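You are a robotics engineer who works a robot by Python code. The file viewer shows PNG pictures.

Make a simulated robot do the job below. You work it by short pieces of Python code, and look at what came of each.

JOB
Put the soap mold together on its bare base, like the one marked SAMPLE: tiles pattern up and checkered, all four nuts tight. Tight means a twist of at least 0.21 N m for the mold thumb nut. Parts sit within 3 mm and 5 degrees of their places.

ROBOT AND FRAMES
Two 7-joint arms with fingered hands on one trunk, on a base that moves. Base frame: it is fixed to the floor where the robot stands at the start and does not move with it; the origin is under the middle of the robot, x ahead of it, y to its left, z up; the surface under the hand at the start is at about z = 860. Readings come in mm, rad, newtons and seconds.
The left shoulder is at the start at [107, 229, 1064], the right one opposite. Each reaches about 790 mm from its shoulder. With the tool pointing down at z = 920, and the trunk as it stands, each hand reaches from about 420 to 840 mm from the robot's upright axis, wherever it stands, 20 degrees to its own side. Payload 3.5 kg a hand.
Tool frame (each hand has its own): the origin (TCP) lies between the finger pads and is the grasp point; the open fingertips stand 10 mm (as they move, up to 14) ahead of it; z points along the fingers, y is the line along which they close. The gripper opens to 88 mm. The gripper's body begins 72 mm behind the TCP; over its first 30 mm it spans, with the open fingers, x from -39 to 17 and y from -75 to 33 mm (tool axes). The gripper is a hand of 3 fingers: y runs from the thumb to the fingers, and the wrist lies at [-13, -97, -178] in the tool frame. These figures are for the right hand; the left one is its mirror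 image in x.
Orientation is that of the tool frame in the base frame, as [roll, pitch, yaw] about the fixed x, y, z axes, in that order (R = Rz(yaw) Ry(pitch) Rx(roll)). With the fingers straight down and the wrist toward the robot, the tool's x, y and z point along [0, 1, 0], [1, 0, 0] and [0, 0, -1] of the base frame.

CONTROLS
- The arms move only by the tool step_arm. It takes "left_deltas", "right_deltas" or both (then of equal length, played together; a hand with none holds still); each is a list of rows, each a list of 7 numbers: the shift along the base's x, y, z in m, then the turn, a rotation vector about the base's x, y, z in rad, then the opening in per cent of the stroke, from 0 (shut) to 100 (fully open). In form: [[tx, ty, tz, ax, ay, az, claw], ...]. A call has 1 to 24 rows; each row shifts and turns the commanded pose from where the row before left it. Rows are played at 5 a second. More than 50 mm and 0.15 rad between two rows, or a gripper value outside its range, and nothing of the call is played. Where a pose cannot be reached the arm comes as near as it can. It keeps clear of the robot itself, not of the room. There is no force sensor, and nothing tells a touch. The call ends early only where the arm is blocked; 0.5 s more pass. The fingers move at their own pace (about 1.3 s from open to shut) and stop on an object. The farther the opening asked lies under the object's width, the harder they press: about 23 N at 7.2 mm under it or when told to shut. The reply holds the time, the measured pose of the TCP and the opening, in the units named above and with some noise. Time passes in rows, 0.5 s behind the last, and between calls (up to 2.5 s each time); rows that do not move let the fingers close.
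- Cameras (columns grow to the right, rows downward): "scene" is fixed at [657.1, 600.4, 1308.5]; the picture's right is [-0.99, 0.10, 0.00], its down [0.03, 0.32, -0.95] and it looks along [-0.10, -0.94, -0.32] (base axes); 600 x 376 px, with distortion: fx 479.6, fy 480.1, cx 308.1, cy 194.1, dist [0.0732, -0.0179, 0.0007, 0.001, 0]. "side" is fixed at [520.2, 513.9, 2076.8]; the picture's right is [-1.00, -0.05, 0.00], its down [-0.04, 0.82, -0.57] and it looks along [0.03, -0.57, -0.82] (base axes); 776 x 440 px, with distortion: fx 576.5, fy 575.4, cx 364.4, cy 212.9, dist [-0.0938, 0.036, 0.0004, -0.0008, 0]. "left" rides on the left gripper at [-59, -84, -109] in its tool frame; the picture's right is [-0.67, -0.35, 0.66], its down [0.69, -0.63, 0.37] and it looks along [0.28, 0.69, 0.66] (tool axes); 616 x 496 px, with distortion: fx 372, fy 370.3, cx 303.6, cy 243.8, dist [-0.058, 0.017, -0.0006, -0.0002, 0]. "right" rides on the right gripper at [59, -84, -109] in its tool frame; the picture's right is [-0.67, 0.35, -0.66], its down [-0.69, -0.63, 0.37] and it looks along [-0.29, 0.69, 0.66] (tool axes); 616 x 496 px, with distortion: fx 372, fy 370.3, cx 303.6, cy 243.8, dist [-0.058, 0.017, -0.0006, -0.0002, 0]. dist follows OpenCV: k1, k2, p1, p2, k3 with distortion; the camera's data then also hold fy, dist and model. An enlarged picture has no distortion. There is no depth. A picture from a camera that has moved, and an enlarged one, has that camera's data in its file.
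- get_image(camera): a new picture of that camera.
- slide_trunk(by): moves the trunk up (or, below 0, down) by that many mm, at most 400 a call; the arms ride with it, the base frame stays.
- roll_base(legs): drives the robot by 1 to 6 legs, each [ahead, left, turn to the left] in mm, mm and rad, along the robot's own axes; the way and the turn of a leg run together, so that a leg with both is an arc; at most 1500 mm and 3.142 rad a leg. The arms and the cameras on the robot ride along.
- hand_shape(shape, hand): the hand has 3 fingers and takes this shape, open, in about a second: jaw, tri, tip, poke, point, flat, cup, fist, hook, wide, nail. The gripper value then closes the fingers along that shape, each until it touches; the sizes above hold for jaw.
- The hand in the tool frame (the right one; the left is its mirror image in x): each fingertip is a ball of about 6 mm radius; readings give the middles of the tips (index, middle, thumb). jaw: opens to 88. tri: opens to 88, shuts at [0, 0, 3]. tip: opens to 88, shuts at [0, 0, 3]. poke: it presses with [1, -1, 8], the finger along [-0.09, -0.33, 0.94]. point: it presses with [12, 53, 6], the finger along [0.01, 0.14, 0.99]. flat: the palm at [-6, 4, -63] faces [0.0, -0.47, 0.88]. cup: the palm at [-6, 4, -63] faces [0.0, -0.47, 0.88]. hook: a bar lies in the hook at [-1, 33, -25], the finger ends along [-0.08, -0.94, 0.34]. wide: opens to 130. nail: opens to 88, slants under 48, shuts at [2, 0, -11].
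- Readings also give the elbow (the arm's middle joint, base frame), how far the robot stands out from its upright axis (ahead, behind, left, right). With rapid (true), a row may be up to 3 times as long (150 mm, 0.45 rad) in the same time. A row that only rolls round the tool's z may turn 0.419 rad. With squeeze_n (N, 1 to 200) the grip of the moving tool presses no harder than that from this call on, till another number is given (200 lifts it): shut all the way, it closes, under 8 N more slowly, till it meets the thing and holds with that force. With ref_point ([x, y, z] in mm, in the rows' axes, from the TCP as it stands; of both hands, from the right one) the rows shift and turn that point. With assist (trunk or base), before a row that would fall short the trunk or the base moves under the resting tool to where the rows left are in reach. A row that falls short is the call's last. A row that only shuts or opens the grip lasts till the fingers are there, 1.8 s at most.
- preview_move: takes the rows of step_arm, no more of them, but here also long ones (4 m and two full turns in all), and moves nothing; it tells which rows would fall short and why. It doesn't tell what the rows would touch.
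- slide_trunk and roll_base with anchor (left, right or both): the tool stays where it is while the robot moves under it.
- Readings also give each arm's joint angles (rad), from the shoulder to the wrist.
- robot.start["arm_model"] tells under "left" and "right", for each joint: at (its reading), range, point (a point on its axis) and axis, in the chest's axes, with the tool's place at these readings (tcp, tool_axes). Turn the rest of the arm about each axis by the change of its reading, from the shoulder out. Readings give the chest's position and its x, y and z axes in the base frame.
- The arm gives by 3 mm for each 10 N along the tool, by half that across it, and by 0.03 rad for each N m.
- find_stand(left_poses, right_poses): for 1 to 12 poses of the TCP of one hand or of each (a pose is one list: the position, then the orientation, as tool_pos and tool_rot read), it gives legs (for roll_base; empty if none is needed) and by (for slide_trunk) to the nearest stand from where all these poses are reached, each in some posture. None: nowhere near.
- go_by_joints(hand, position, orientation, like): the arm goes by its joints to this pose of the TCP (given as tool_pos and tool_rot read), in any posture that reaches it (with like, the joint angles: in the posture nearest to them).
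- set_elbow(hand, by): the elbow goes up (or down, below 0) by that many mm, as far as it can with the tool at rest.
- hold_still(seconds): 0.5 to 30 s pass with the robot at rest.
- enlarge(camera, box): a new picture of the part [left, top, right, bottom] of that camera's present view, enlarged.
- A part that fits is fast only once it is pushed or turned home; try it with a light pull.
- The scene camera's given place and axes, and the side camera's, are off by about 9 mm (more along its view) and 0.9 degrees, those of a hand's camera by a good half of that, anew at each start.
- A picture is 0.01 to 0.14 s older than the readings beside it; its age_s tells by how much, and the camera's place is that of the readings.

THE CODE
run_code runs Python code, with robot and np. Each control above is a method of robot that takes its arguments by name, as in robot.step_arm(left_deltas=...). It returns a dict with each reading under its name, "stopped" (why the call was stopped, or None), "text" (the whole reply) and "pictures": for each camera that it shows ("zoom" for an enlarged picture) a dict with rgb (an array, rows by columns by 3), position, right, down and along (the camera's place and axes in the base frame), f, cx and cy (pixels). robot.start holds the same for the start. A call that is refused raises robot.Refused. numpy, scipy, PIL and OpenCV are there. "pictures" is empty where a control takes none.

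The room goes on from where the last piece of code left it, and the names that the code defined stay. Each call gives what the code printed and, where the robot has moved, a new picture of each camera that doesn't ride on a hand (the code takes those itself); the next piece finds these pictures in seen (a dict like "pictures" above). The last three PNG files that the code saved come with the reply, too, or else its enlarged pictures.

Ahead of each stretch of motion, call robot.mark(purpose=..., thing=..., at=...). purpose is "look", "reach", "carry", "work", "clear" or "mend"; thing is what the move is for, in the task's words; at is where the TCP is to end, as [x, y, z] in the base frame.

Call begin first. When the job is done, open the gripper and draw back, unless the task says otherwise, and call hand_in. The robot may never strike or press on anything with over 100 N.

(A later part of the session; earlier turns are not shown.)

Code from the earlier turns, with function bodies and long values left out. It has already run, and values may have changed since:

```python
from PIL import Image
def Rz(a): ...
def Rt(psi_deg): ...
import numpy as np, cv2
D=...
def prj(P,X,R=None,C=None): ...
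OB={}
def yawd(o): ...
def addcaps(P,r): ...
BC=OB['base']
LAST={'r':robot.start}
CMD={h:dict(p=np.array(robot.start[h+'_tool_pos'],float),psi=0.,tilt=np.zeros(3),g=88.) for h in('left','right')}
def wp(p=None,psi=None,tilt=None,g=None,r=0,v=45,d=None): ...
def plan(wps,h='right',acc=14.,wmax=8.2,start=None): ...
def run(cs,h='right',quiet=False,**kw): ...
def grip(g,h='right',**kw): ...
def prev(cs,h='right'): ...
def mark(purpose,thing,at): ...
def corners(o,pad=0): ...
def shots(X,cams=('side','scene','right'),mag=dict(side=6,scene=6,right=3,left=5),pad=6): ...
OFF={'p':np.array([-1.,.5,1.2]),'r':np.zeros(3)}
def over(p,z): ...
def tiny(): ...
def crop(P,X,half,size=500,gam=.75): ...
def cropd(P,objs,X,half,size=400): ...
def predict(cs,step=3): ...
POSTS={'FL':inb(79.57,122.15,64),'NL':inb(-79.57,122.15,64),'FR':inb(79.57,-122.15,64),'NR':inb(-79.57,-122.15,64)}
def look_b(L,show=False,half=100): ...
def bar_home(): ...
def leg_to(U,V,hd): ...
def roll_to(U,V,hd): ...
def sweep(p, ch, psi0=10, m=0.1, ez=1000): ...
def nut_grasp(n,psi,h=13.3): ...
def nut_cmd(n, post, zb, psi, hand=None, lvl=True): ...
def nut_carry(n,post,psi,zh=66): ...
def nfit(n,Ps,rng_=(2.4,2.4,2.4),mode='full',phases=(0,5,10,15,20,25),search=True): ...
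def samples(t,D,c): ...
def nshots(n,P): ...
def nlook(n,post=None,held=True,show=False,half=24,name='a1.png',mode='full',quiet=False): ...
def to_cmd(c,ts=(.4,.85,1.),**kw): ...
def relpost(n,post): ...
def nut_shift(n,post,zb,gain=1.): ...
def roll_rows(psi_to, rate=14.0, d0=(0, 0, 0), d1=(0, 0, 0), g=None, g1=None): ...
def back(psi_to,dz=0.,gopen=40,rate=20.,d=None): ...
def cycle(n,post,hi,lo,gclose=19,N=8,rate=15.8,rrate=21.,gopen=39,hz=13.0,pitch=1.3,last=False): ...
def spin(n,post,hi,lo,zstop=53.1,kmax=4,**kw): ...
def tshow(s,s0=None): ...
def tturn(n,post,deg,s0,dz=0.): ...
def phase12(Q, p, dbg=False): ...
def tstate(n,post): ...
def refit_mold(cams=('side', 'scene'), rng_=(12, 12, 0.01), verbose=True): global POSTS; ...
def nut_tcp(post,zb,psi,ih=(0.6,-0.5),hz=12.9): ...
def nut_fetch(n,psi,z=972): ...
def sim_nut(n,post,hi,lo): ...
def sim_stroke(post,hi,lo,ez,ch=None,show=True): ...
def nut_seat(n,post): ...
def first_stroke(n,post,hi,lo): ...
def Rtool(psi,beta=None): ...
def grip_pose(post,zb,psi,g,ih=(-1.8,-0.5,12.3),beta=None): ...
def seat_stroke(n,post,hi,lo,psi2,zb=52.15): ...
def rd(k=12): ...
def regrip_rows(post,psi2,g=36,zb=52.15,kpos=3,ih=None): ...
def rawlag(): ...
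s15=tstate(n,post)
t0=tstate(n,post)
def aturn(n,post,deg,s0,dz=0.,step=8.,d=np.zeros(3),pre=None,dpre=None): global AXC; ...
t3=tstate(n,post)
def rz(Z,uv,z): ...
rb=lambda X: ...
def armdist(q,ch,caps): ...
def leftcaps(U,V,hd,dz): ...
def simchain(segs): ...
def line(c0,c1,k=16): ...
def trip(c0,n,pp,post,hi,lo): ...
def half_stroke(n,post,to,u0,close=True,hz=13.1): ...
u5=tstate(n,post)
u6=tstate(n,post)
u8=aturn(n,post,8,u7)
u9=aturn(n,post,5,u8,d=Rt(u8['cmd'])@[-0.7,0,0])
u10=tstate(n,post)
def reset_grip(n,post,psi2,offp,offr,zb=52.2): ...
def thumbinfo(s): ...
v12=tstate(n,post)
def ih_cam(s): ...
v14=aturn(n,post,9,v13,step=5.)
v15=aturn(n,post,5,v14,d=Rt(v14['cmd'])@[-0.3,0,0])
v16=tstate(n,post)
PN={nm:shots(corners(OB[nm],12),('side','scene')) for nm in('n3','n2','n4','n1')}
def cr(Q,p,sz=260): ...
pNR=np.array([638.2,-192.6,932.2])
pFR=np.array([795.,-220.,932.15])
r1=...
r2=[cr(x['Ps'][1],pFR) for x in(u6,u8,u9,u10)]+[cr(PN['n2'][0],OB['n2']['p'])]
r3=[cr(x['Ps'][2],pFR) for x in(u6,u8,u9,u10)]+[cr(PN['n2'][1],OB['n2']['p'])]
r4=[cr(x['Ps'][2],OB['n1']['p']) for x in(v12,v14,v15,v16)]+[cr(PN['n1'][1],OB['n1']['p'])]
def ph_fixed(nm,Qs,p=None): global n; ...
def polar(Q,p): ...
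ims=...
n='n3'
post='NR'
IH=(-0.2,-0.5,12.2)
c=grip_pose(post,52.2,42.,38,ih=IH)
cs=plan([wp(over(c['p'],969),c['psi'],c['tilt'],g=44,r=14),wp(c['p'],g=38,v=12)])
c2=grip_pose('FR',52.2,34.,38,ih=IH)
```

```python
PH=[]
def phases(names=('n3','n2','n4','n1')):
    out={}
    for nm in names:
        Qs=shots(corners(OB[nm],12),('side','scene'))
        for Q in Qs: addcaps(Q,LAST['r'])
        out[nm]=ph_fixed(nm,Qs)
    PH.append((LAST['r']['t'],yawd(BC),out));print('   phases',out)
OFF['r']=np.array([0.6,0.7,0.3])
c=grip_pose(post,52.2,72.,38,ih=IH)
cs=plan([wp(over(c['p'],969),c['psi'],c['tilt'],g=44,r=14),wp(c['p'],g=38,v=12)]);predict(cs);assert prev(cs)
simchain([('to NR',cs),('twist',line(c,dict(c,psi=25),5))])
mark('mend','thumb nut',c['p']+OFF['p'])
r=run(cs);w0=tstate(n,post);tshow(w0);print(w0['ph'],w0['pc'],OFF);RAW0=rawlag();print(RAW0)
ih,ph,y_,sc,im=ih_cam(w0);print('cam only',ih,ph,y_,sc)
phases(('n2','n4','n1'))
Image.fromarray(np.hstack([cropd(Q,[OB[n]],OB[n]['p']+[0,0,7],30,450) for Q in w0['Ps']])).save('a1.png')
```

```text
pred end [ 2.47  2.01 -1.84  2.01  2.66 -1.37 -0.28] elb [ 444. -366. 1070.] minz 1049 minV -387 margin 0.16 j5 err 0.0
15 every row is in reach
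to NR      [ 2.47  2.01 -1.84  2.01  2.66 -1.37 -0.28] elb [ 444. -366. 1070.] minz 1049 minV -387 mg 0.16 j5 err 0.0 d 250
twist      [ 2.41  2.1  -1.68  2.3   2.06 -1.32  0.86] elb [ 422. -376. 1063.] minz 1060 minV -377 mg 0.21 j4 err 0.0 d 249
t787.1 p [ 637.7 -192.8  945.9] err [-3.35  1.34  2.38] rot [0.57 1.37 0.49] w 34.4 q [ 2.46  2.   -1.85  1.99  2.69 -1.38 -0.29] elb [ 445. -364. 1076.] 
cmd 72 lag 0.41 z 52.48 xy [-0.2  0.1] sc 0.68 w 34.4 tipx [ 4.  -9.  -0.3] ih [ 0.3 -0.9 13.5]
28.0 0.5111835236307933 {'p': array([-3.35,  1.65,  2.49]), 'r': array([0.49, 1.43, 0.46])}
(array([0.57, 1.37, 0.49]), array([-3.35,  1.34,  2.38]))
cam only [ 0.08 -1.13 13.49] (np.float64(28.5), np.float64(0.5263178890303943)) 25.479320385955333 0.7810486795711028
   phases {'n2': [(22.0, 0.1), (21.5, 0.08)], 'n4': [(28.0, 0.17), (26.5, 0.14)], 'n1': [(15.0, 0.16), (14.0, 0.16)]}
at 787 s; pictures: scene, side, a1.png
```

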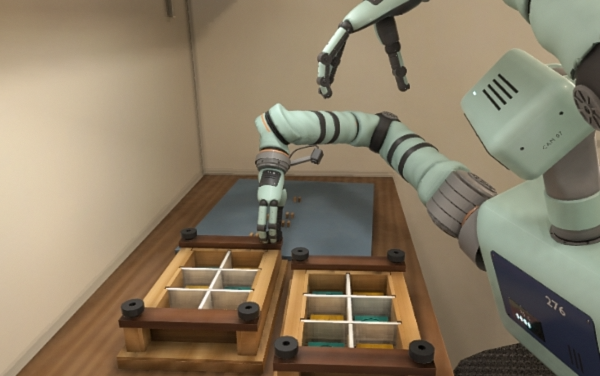

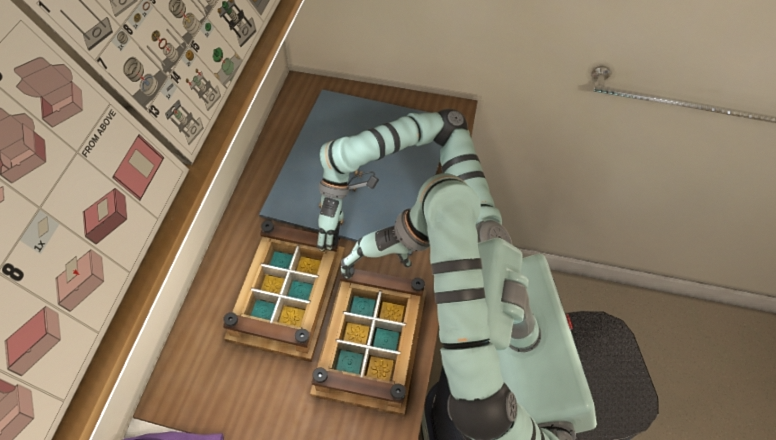

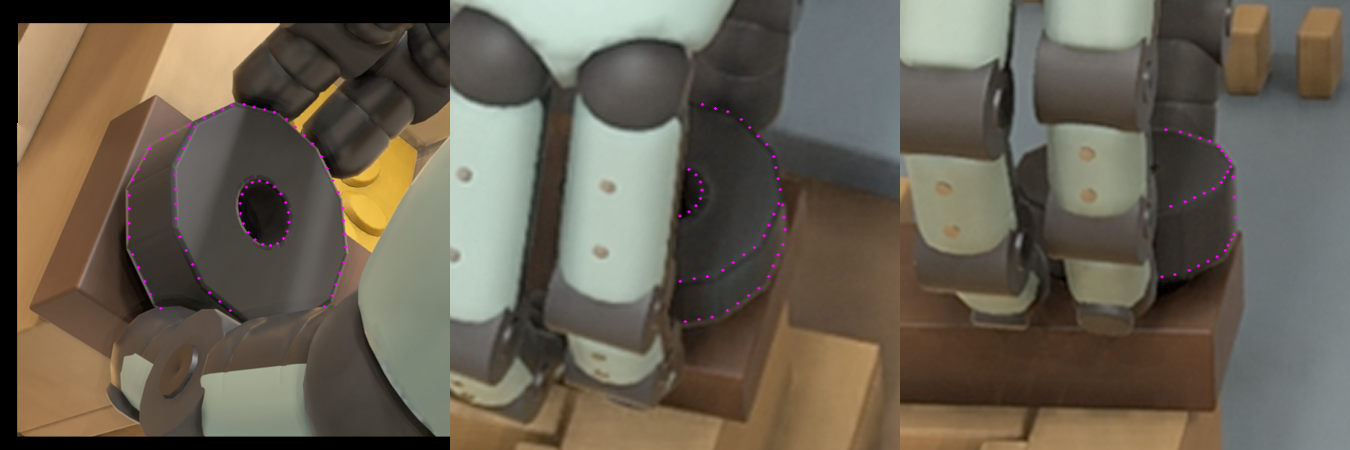

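```python
def thumbinfo(s):
    out=[];tc=[]
    for nm,t,base in zip(('index','middle','thumb'),s['tips'],(0,0,180)):
        v=t[:2]-s['ih'][:2];al=np.degrees(np.arctan2(v[0],v[1])) if base==0 else np.degrees(np.arctan2(v[0],-v[1]))
        az=s['psi']+(al if base==0 else -al);tc.append(((az-s['ph']+2)%30-2,al));out.append('%s ang %.0f r %.1f to-corner %.1f'%(nm,al,np.linalg.norm(v),tc[-1][0]))
    print('   '+' | '.join(out));return tc
AXC=CMD['right']['p']+LAST['P']['tR']@[0.2,-1.0,3.0]
mark('work','thumb nut',POSTS[post]+[0,0,0.5])
w1=aturn(n,post,24,w0,pre=10,dpre=Rt(72)@[0.6,-0.3,0]+[0,0,-1.4]);thumbinfo(w1)
```

```text
cmd 48 lag 0.49 z 52.28 xy [-0.  -0.1] sc 0.64 w 20.4 tipx [  7.6 -10.1  -6.3] ih [-0.4  0.  11.3] | hand 24.0 nut 0.0
   raw rot [0.99 1.1  0.42] pos err [-3.58  1.43  1.18] give in tool [ 0.23 -0.09  1.2 ] tips [[7.6, 15.1, 3.0], [-10.1, 15.8, 1.9], [-6.3, -16.7, 1.8]] ph 28.0 pc 0.39
   index ang 28 r 17.0 to-corner 18.4 | middle ang -32 r 18.5 to-corner 18.8 | thumb ang -20 r 17.8 to-corner 10.0
at 789 s; pictures: scene, side, a1.png
```

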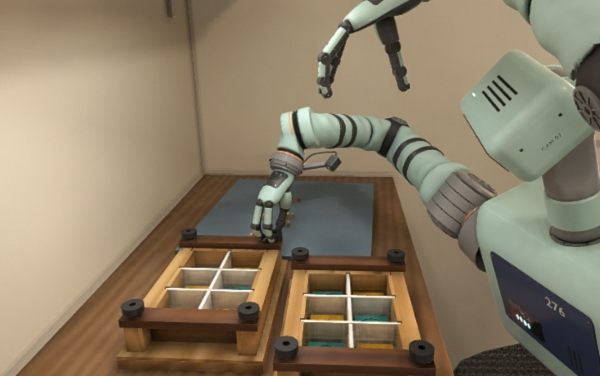

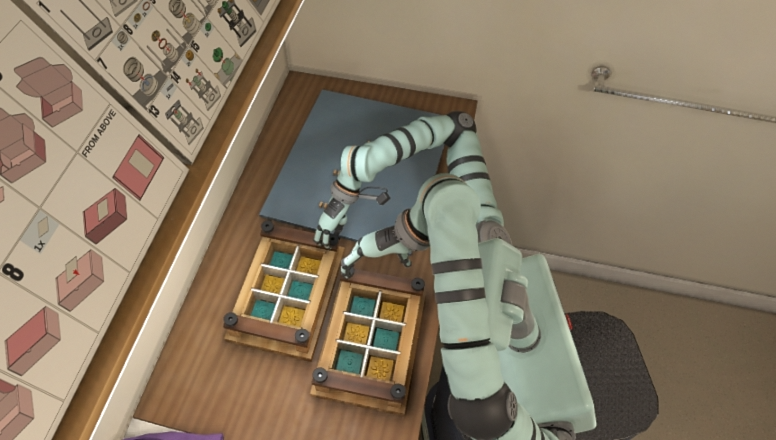

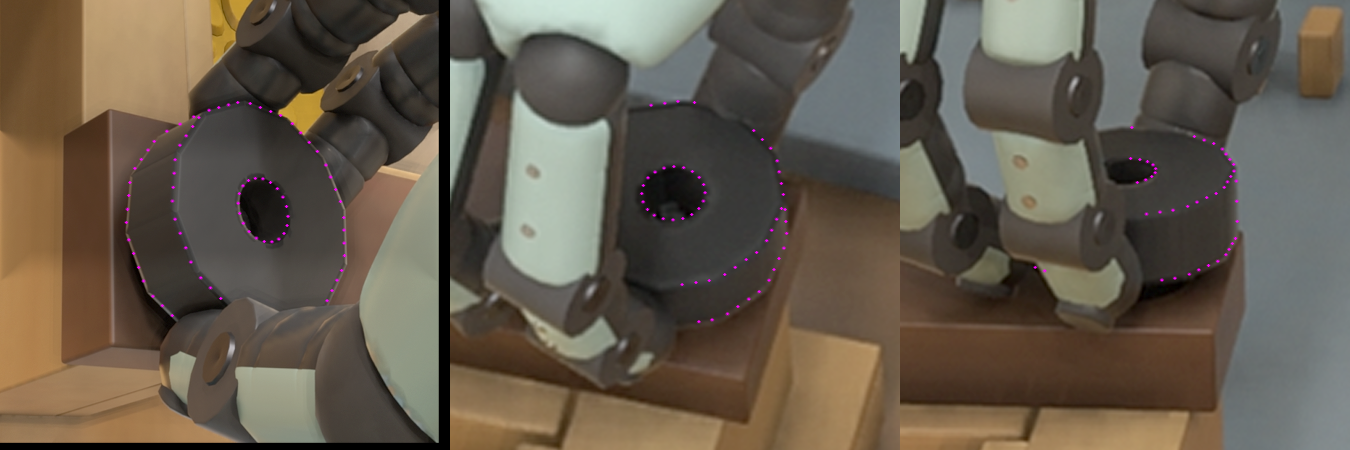

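```python
w2=aturn(n,post,9,w1,step=5.);thumbinfo(w2)
```

```text
cmd 39 lag 0.74 z 52.28 xy [ 0.2 -0.2] sc 0.59 w 19.6 tipx [  4.6 -10.1  -5.3] ih [-0.7 -0.3 11.5] | hand 9.0 nut 6.5
   raw rot [1.31 0.92 0.72] pos err [-3.38  1.56  1.28] give in tool [0.19 0.11 1.1 ] tips [[4.6, 17.3, 3.7], [-10.1, 15.8, 1.9], [-5.3, -16.6, 1.9]] ph 21.5 pc 0.34
   index ang 17 r 18.4 to-corner 5.2 | middle ang -30 r 18.6 to-corner 18.0 | thumb ang -16 r 17.0 to-corner 3.9
at 790 s; pictures: scene, side, a1.png
```

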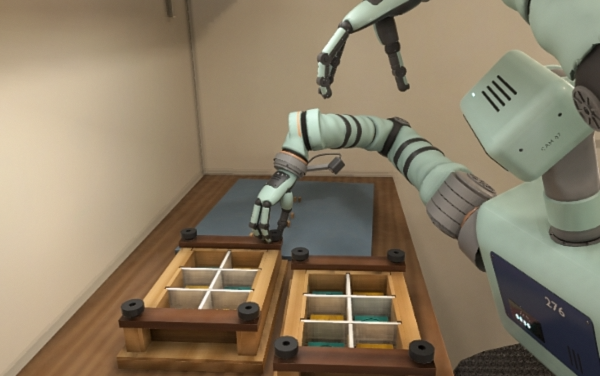

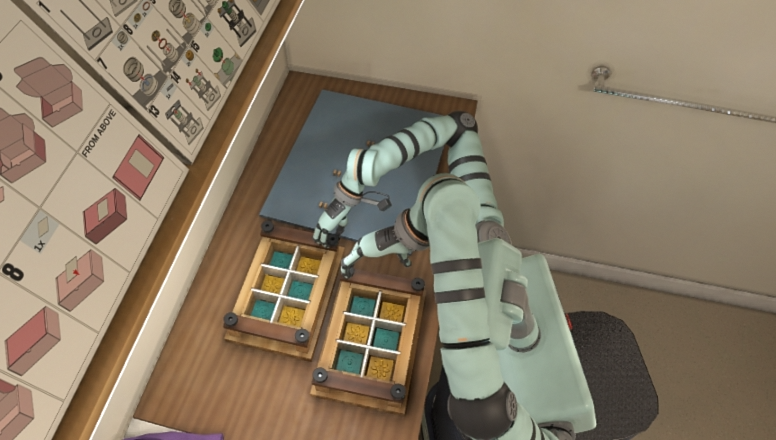

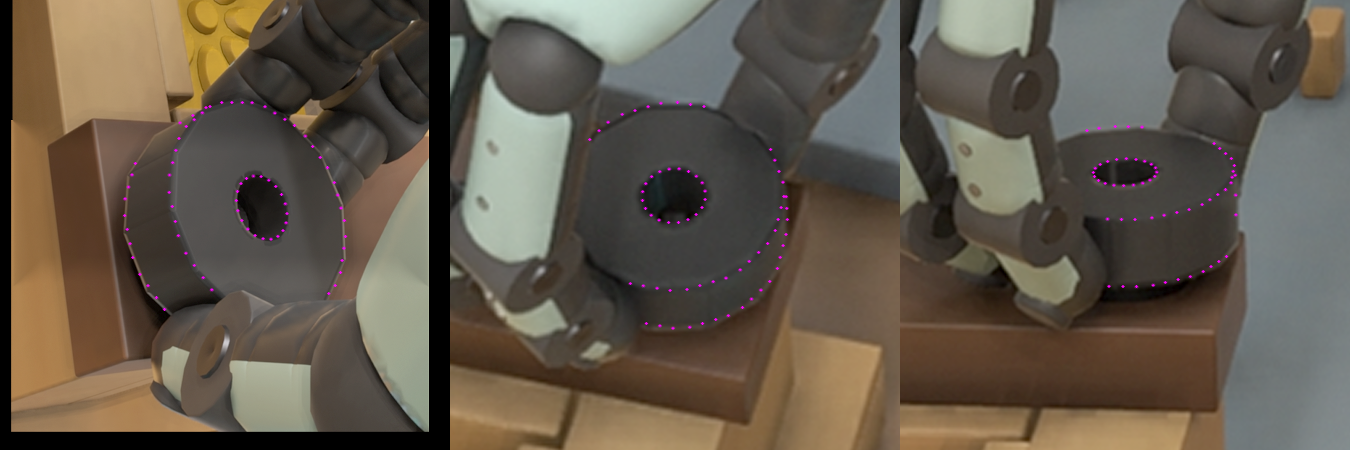

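```python
w3=aturn(n,post,3.5,w2);tc=thumbinfo(w3)
```

```text
cmd 36 lag 1.00 z 52.21 xy [ 0.  -0.2] sc 0.63 w 19.5 tipx [  4.6 -10.3  -3.9] ih [ 0.2 -0.4 11.5] | hand 3.5 nut 5.5
   raw rot [1.38 0.43 0.95] pos err [-3.72  0.77  1.88] give in tool [-0.25 -0.63  0.5 ] tips [[4.6, 17.3, 3.7], [-10.3, 14.6, 1.7], [-3.9, -16.9, 1.8]] ph 16.0 pc 0.39
   index ang 14 r 18.2 to-corner 4.5 | middle ang -35 r 18.3 to-corner 15.4 | thumb ang -14 r 17.0 to-corner 4.5
at 791 s; pictures: scene, side, a1.png
```

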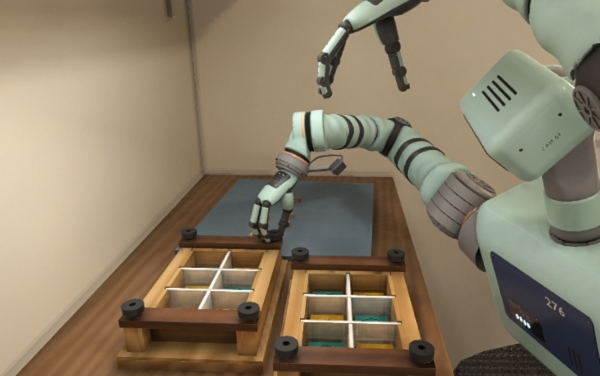

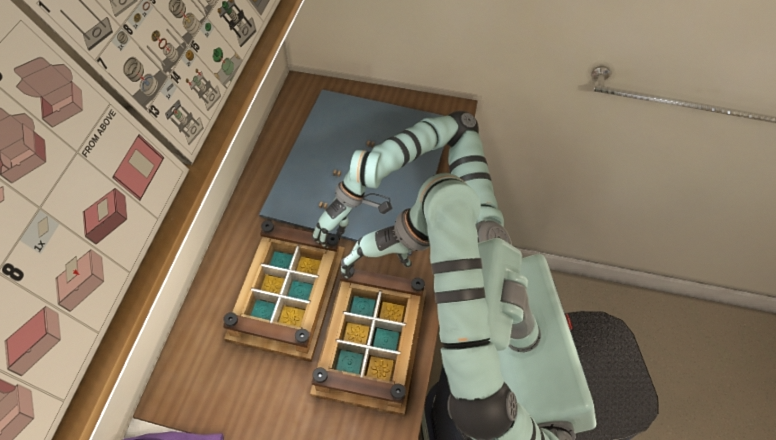

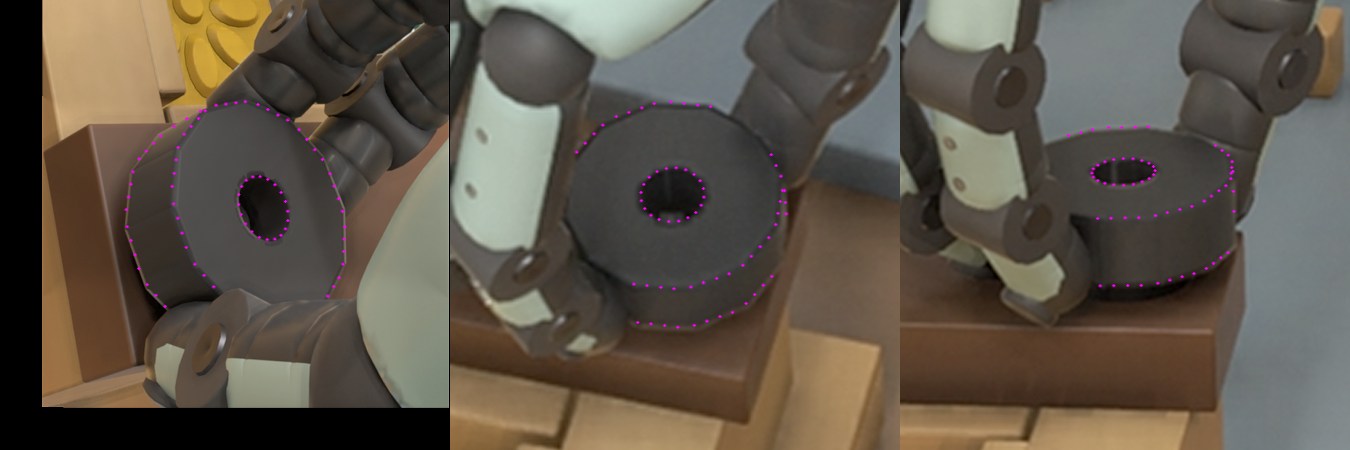

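```python
w4=aturn(n,post,3.,w3);tc=thumbinfo(w4)
```

```text
cmd 33 lag 0.72 z 52.03 xy [ 0.2 -0.2] sc 0.69 w 16.0 tipx [ 2.6 -9.8 13.6] ih [-3.  -2.1 11.9] | hand 3.0 nut 21.5
   raw rot [1.39 0.48 0.68] pos err [-2.15  4.39  2.28] give in tool [1.92 2.65 0.1 ] tips [[2.6, 10.8, 1.6], [-9.8, 12.2, 1.9], [13.6, -5.0, -2.1]] ph 24.5 pc 0.51
   index ang 23 r 14.1 to-corner 2.1 | middle ang -25 r 15.9 to-corner 13.3 | thumb ang 80 r 16.8 to-corner 18.6
at 791 s; pictures: scene, side, a1.png
```

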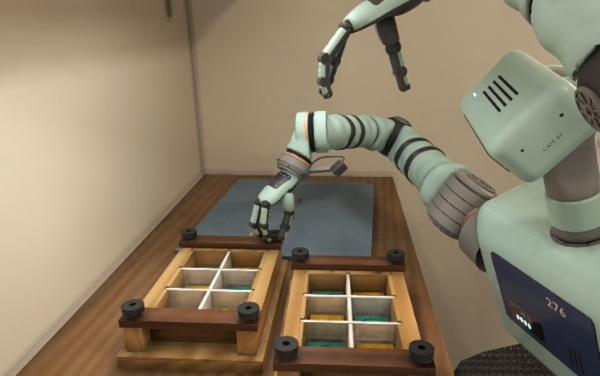

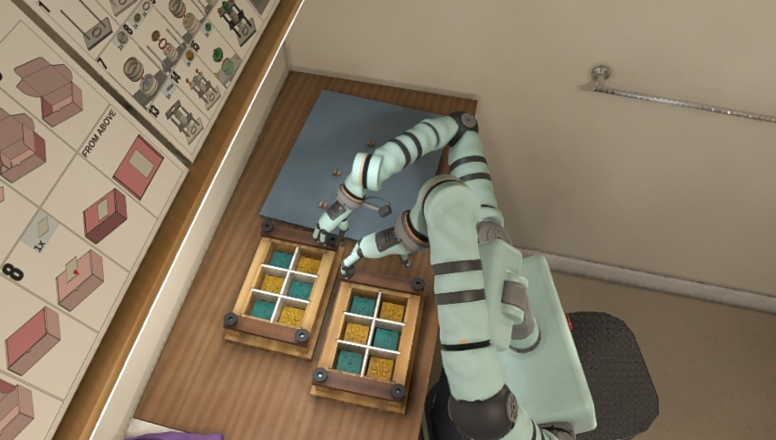

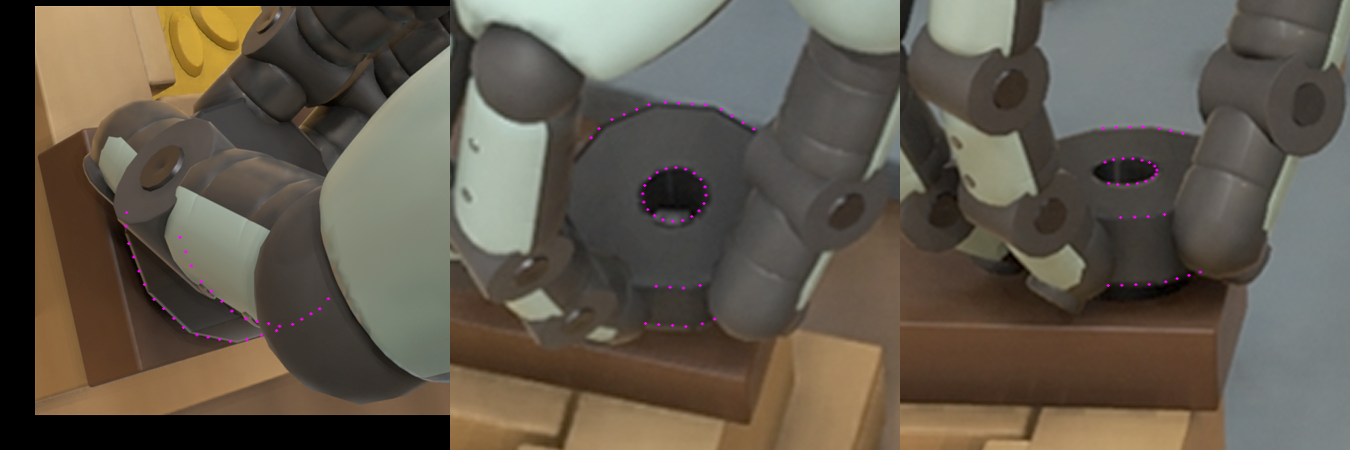

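```python
mark('clear','thumb nut',POSTS[post]+[0,0,1])
r=grip(44);Pb=refit_mold();w5=tstate(n,post);tshow(w5);Lb=rawlag();print(Lb,w5['ph'],w5['pc'])
print('w3 lag raw %.2f cam %.2f ; unloaded raw %.2f cam %.2f'%(w3['raw'][0][2],w3['psi']-w3['cmd'],Lb[0][2],w5['psi']-w5['cmd']))
phases()
Image.fromarray(np.hstack([cropd(Q,[OB[n]],OB[n]['p']+[0,0,7],30,450) for Q in w5['Ps']])).save('a1.png')
```

```text
t792.7 p [ 636.8 -192.7  945.4] err [-4.05  1.59  3.28] rot [1.12 0.57 0.34] w 45.9 q [ 2.42  2.1  -1.71  2.27  2.12 -1.27  0.64] elb [ 421. -377. 1062.] 
base [737.21 -87.25 880.  ] -10.06 moved [-0.15 -0.41  0.  ] 0.19 sc 0.75
cmd 33 lag 0.40 z 52.41 xy [-0.1  0.1] sc 0.63 w 45.9 tipx [  5.1 -10.1  -0.4] ih [-1.4 -1.7 11.9]
(array([1.12, 0.57, 0.34]), array([-4.05,  1.59,  3.28])) 14.5 0.4351101566107213
w3 lag raw 0.95 cam 1.00 ; unloaded raw 0.34 cam 0.40
   phases {'n3': [(15.5, 0.15), (12.0, 0.11)], 'n2': [(22.0, 0.1), (21.0, 0.08)], 'n4': [(27.5, 0.16), (26.5, 0.14)], 'n1': [(15.5, 0.16), (14.0, 0.17)]}
at 793 s; pictures: scene, side, a1.png
```

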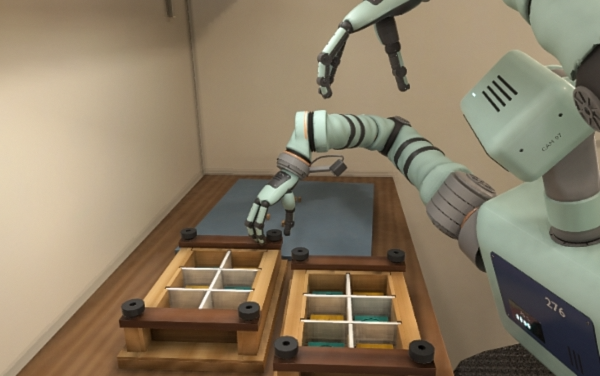

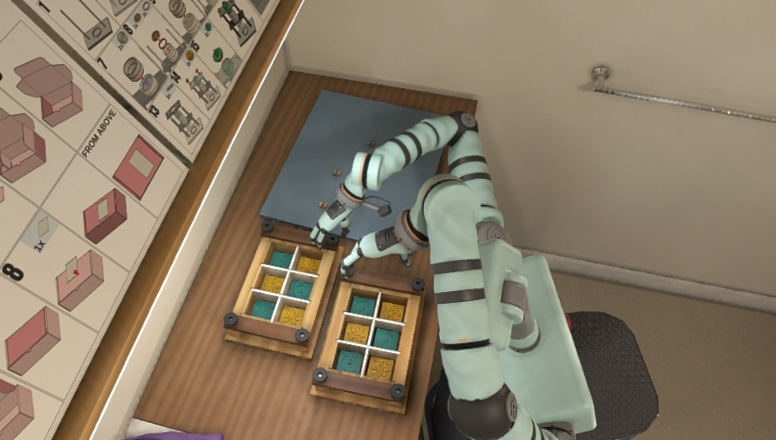

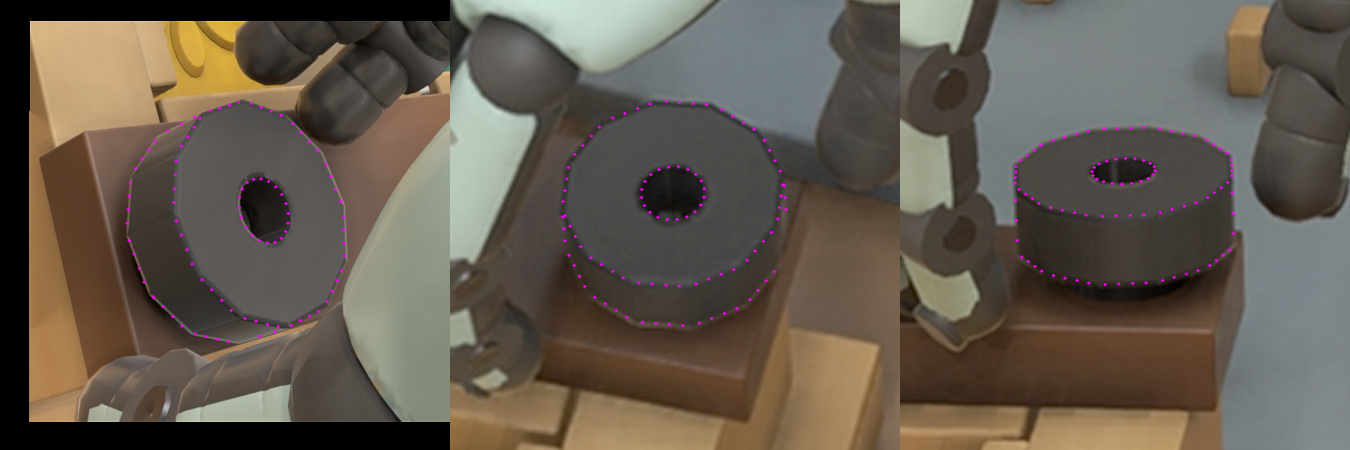

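```python
n='n2';post='FR';o=OB[n];NBIAS=np.array([0.1,0.,0]);IH=(-0.4,-0.5,12.3)
# the usual offset at this post, in the present command frame
OFF['p']=np.array([-2.2,2.3,1.6]);OFF['r']=np.array([0.9,0.8,0.5])
c=grip_pose(post,52.2,34.5,38,ih=IH);print(c)
cs=plan([wp(over(CMD['right']['p'],968),r=7),wp(over(c['p'],968),c['psi'],c['tilt'],g=43,r=8),wp(c['p'],g=38,v=12)]);predict(cs);assert prev(cs)
for x in cs: print(x['p'],round(x['psi'],1),round(x['g']))
```

```text
{'p': array([ 796.61, -223.19,  942.92]), 'psi': 34.55372936469851, 'tilt': array([ 0.01, -0.05, -0.  ]), 'g': 38}
pred end [ 2.28  1.71 -1.78  1.62  2.26 -1.1   0.17] elb [ 511. -312. 1097.] minz 1064 minV -373 margin 0.26 j4 err 0.0
8 every row is in reach
[ 640.85 -194.29  953.99] 32.5 44
[ 654.93 -196.9   968.  ] 32.7 44
[ 693.66 -204.09  968.  ] 33.2 44
[ 737.6  -212.24  968.  ] 33.8 43
[ 774.09 -219.01  968.  ] 34.3 43
[ 795.73 -223.02  964.46] 34.5 42
[ 796.61 -223.19  951.94] 34.6 40
[ 796.61 -223.19  942.92] 34.6 38
at 793 s; pictures: scene, side
```

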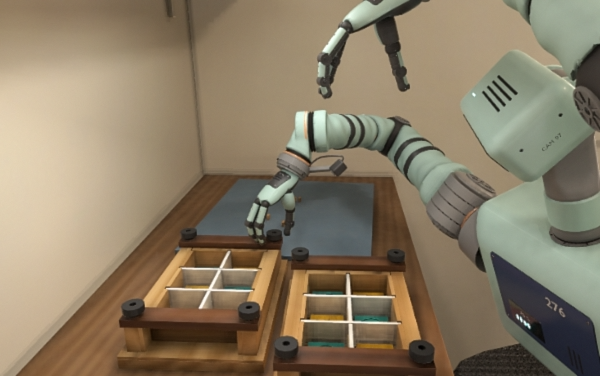

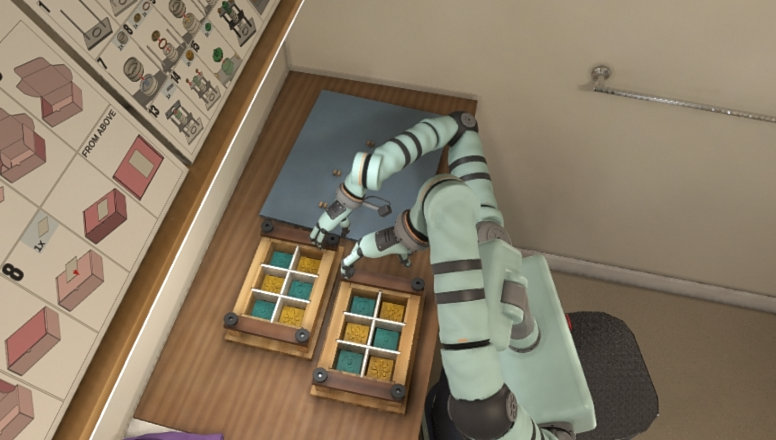

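```python
cs=[cs[0],dict(cs[0],p=cs[0]['p']+[3,-0.5,12]),dict(cs[1],p=cs[1]['p']+[8,-1.5,0])]+cs[2:]
cs[-1]=dict(cs[-1],p=cs[-1]['p']+[0,0,0.8])
mark('mend','thumb nut',c['p']+OFF['p'])
r=run(cs);x0_=tstate(n,post);tshow(x0_);print(x0_['ph'],x0_['pc'],OFF);RAW0=rawlag();print(RAW0)
ih,ph,y_,sc,im=ih_cam(x0_);print('cam only',ih,ph,y_,sc)
phases(('n3','n4','n1'))
Image.fromarray(np.hstack([cropd(Q,[OB[n]],OB[n]['p']+[0,0,7],30,450) for Q in x0_['Ps']])).save('a1.png')
```

```text
t794.9 p [ 792.6 -221.3  944.8] err [-4.01  1.89  1.08] rot [1.36 0.64 0.64] w 38.0 q [ 2.24  1.72 -1.75  1.61  2.29 -1.09  0.14] elb [ 509. -314. 1096.] 
cmd 35 lag 0.77 z 52.19 xy [0.3 0.1] sc 0.63 w 38.0 tipx [ 5.4 -8.8  0.5] ih [-1.4  0.9 13.1]
23.5 0.4784293727233528 {'p': array([-4.27,  2.01,  1.5 ]), 'r': array([ 1.28, -0.01,  0.82])}
(array([1.36, 0.64, 0.64]), array([-4.01,  1.89,  1.08]))
cam only [-0.89  0.54 13.08] (np.float64(23.0), np.float64(0.5203559775502513)) 23.405867760620698 0.6882216689468771
   phases {'n3': [(15.5, 0.15), (14.5, 0.15)], 'n4': [(27.5, 0.16), (26.5, 0.14)], 'n1': [(15.5, 0.16), (14.0, 0.17)]}
at 795 s; pictures: scene, side, a1.png
```

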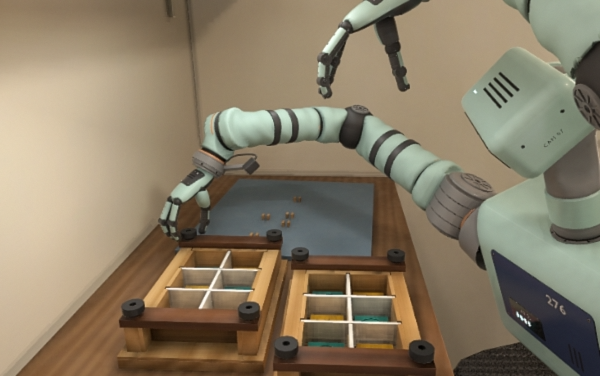

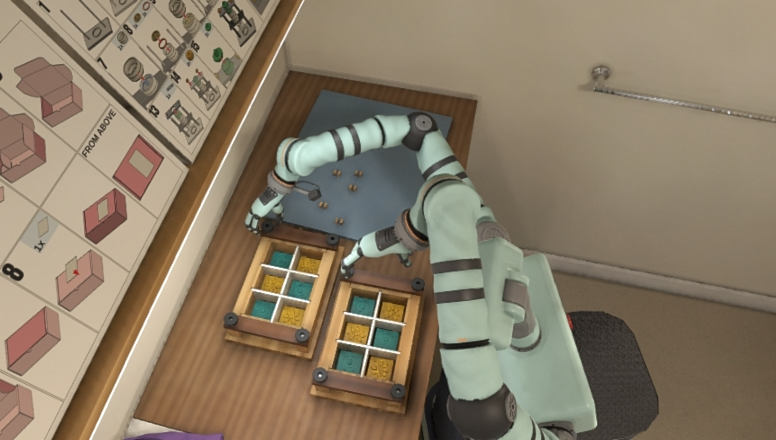

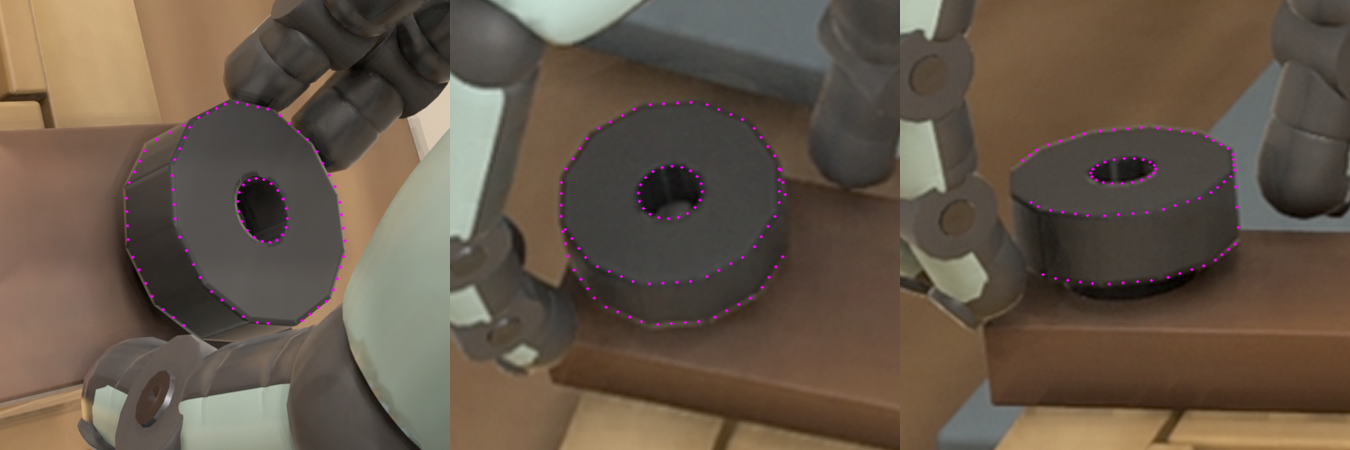

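```python
AXC=CMD['right']['p']+LAST['P']['tR']@[-1.0,0.6,3.0]
mark('work','thumb nut',POSTS[post]+[0,0,0.5])
x1=aturn(n,post,24,x0_,pre=10,dpre=Rt(35)@[-0.6,1.1,0]+[0,0,-0.5]);tc=thumbinfo(x1)
```

```text
cmd 11 lag 0.76 z 52.06 xy [0.2 0. ] sc 0.69 w 15.4 tipx [ 6.2 -9.3 -5.7] ih [-0.  -1.  12.5] | hand 24.0 nut 2.0
   raw rot [ 1.59 -0.13  0.52] pos err [-3.66  2.5   1.38] give in tool [ 0.54  0.46 -0.3 ] tips [[6.2, 12.5, 3.3], [-9.3, 14.9, 2.6], [-5.7, -14.2, 2.2]] ph 21.5 pc 0.35
   index ang 25 r 14.8 to-corner 14.7 | middle ang -30 r 18.4 to-corner 19.5 | thumb ang -23 r 14.4 to-corner 13.0
at 797 s; pictures: scene, side, a1.png
```

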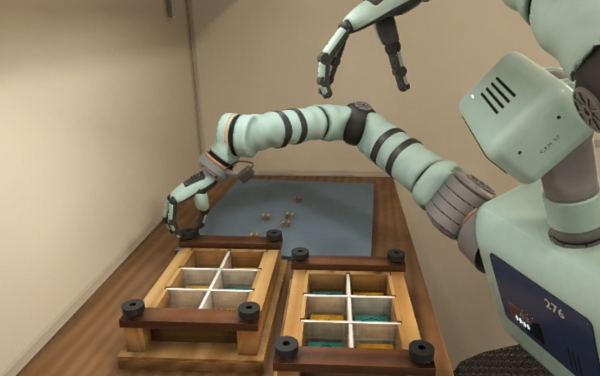

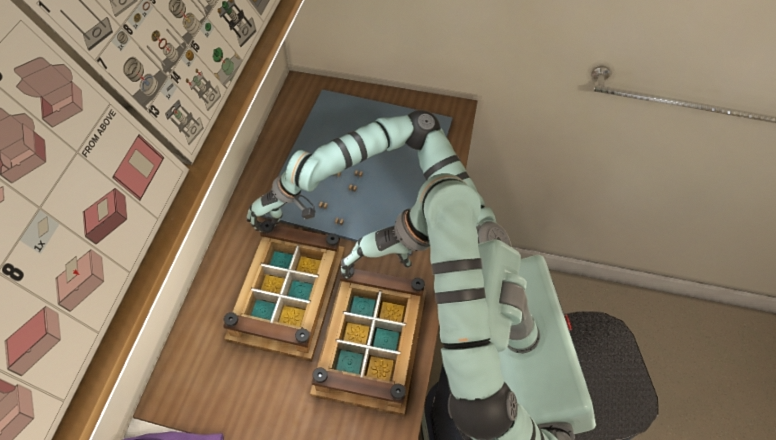

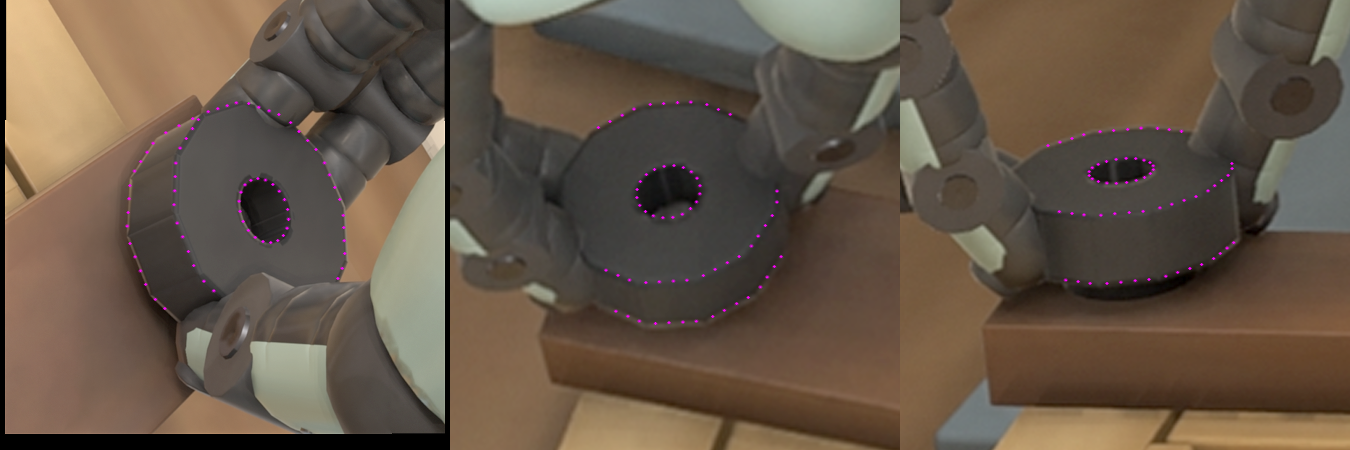

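```python
x2=aturn(n,post,11,x1,step=6.);tc=thumbinfo(x2)
```

```text
cmd -0 lag 1.04 z 52.01 xy [ 0.2 -0.1] sc 0.67 w 16.2 tipx [ 4.5 -9.7 -6. ] ih [ 0.3 -1.  12.2] | hand 11.0 nut 7.0
   raw rot [ 1.37 -0.19  0.97] pos err [-3.75  2.06  1.18] give in tool [ 0.17  0.26 -0.1 ] tips [[4.5, 14.4, 2.3], [-9.7, 14.0, 1.8], [-6.0, -14.4, 1.6]] ph 14.5 pc 0.32
   index ang 15 r 16.0 to-corner 1.3 | middle ang -34 r 18.0 to-corner 12.3 | thumb ang -25 r 14.8 to-corner 11.3
at 798 s; pictures: scene, side, a1.png
```

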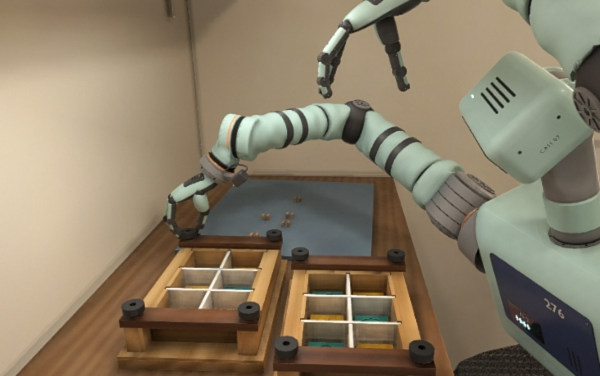

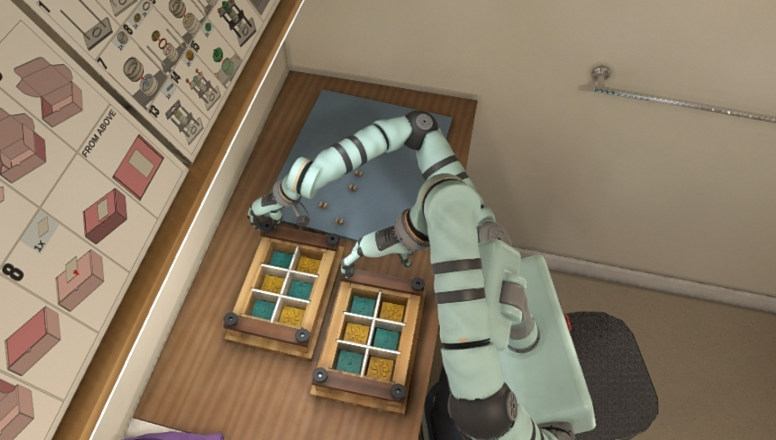

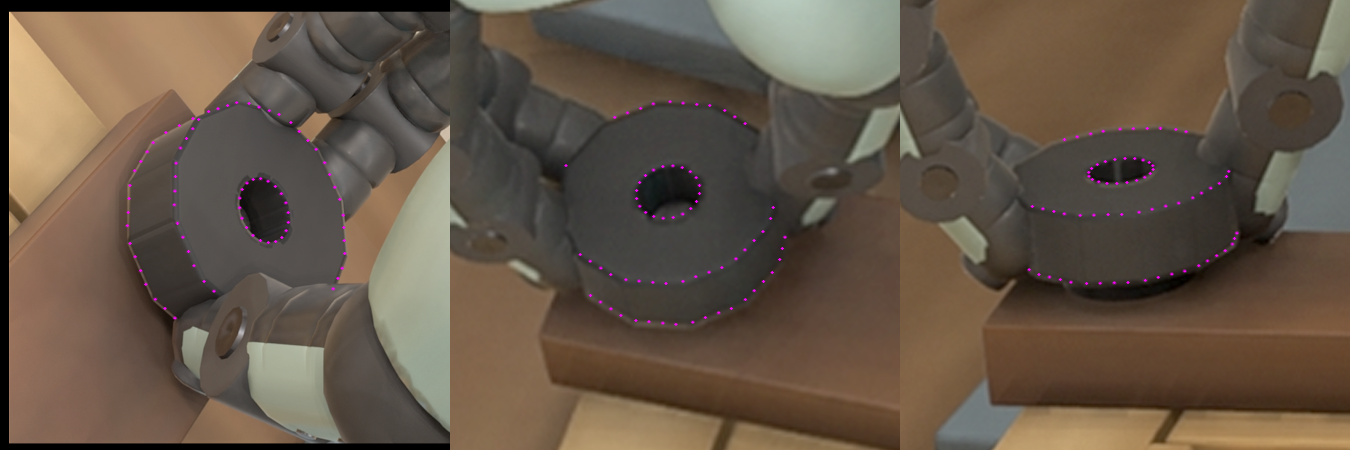

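```python
x3=aturn(n,post,7,x2,d=Rt(x2['cmd'])@[0.7,0,0]);tc=thumbinfo(x3)
```

```text
cmd -7 lag 0.96 z 51.95 xy [ 0.2 -0.2] sc 0.67 w 16.1 tipx [ 4.5 -9.7 -6. ] ih [ 0.1 -0.9 12.5] | hand 7.0 nut 5.0
   raw rot [ 1.52 -0.26  1.04] pos err [-3.88  1.51  1.38] give in tool [-0.36  0.18 -0.3 ] tips [[4.5, 14.4, 2.3], [-9.7, 14.0, 1.8], [-6.0, -14.4, 1.6]] ph 9.5 pc 0.25
   index ang 16 r 15.9 to-corner -0.1 | middle ang -33 r 17.8 to-corner 10.6 | thumb ang -24 r 14.8 to-corner 8.5
at 798 s; pictures: scene, side, a1.png
```

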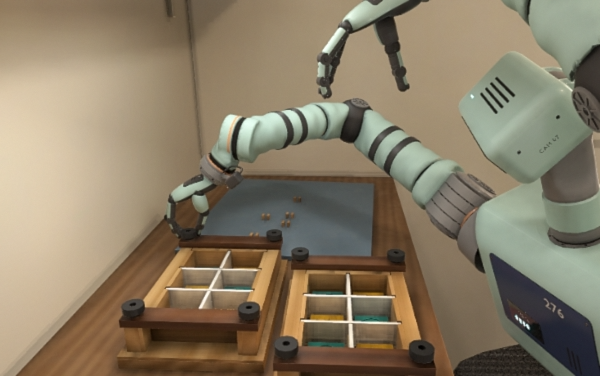

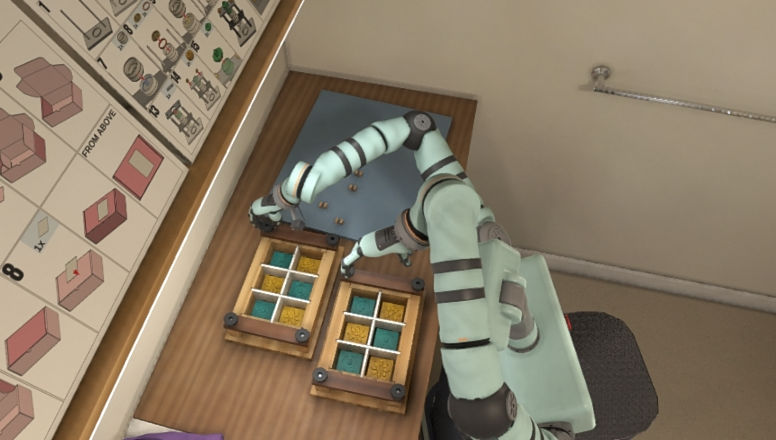

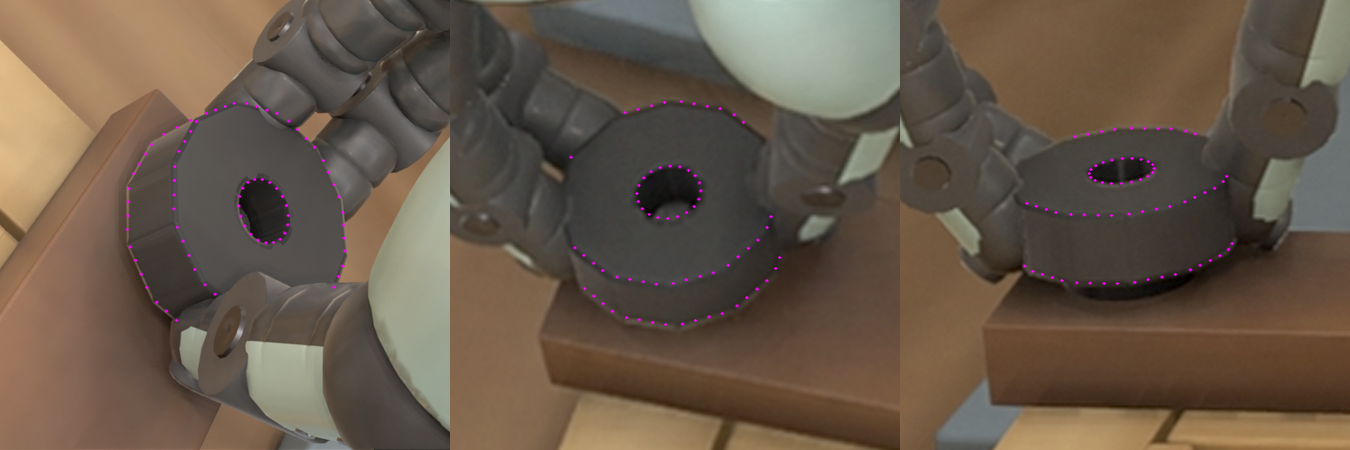

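```python
x4=aturn(n,post,5,x3,d=Rt(x3['cmd'])@[0.6,0,0]);tc=thumbinfo(x4)
```

```text
cmd -12 lag 1.04 z 51.92 xy [ 0.2 -0.2] sc 0.70 w 16.1 tipx [ 4.5 -9.7 -6. ] ih [ 0.  -0.7 12.4] | hand 5.0 nut 4.0
   raw rot [ 1.1  -0.31  1.05] pos err [-4.1   1.06  1.18] give in tool [-0.82  0.09 -0.1 ] tips [[4.5, 14.4, 2.3], [-9.7, 14.0, 1.8], [-6.0, -14.4, 1.6]] ph 5.5 pc 0.28
   index ang 16 r 15.7 to-corner -0.4 | middle ang -34 r 17.6 to-corner 9.5 | thumb ang -24 r 15.0 to-corner 6.8
at 799 s; pictures: scene, side, a1.png
```

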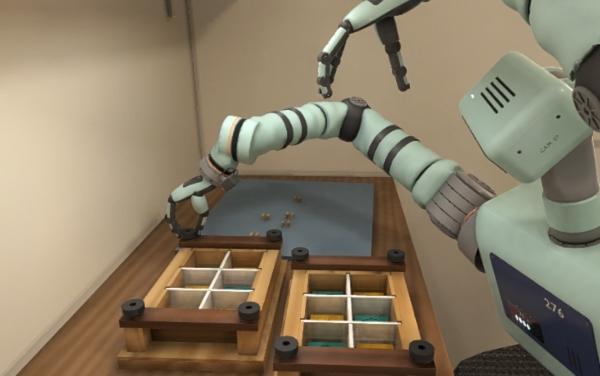

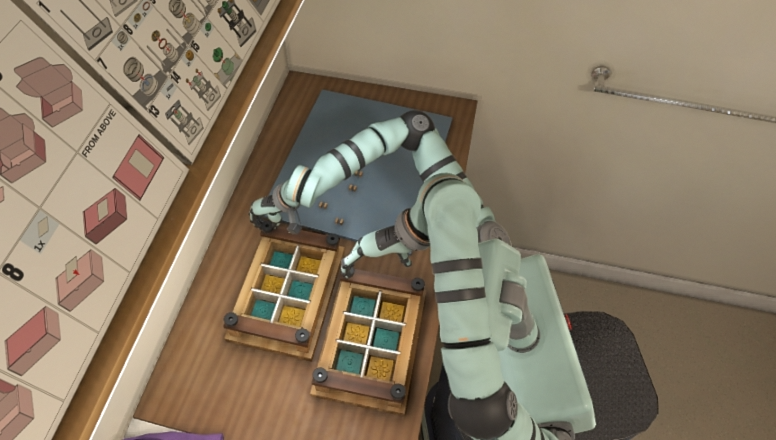

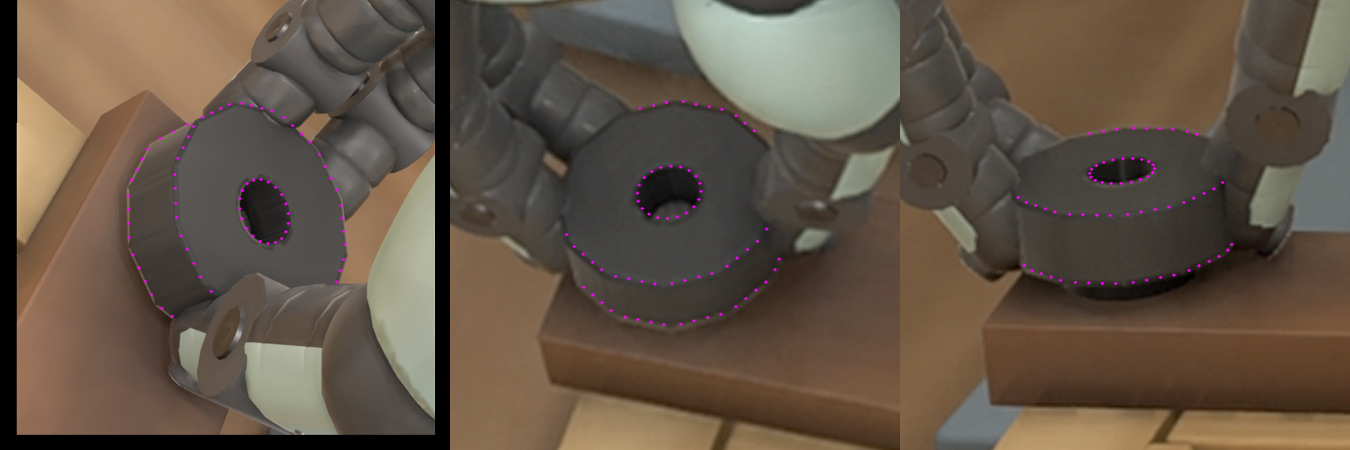

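```python
x5=aturn(n,post,6,x4,d=Rt(x4['cmd'])@[0.2,0,0]);tc=thumbinfo(x5)
```

```text
cmd -18 lag 0.83 z 51.39 xy [ 1.1 -0.3] sc 0.56 w 15.3 tipx [ 3.9 -9.8 -4.2] ih [ 3.4 -0.8 13.2] | hand 6.0 nut 0.5
   raw rot [ 1.17 -0.28  0.81] pos err [-2.73 -2.85  1.18] give in tool [-4.09  2.71 -0.1 ] tips [[3.9, 13.8, 3.4], [-9.8, 12.1, 0.9], [-4.2, -13.9, 2.0]] ph 5.0 pc 0.44
   index ang 2 r 14.6 to-corner 9.5 | middle ang -46 r 18.5 to-corner 21.9 | thumb ang -30 r 15.1 to-corner 7.4
at 800 s; pictures: scene, side, a1.png
```

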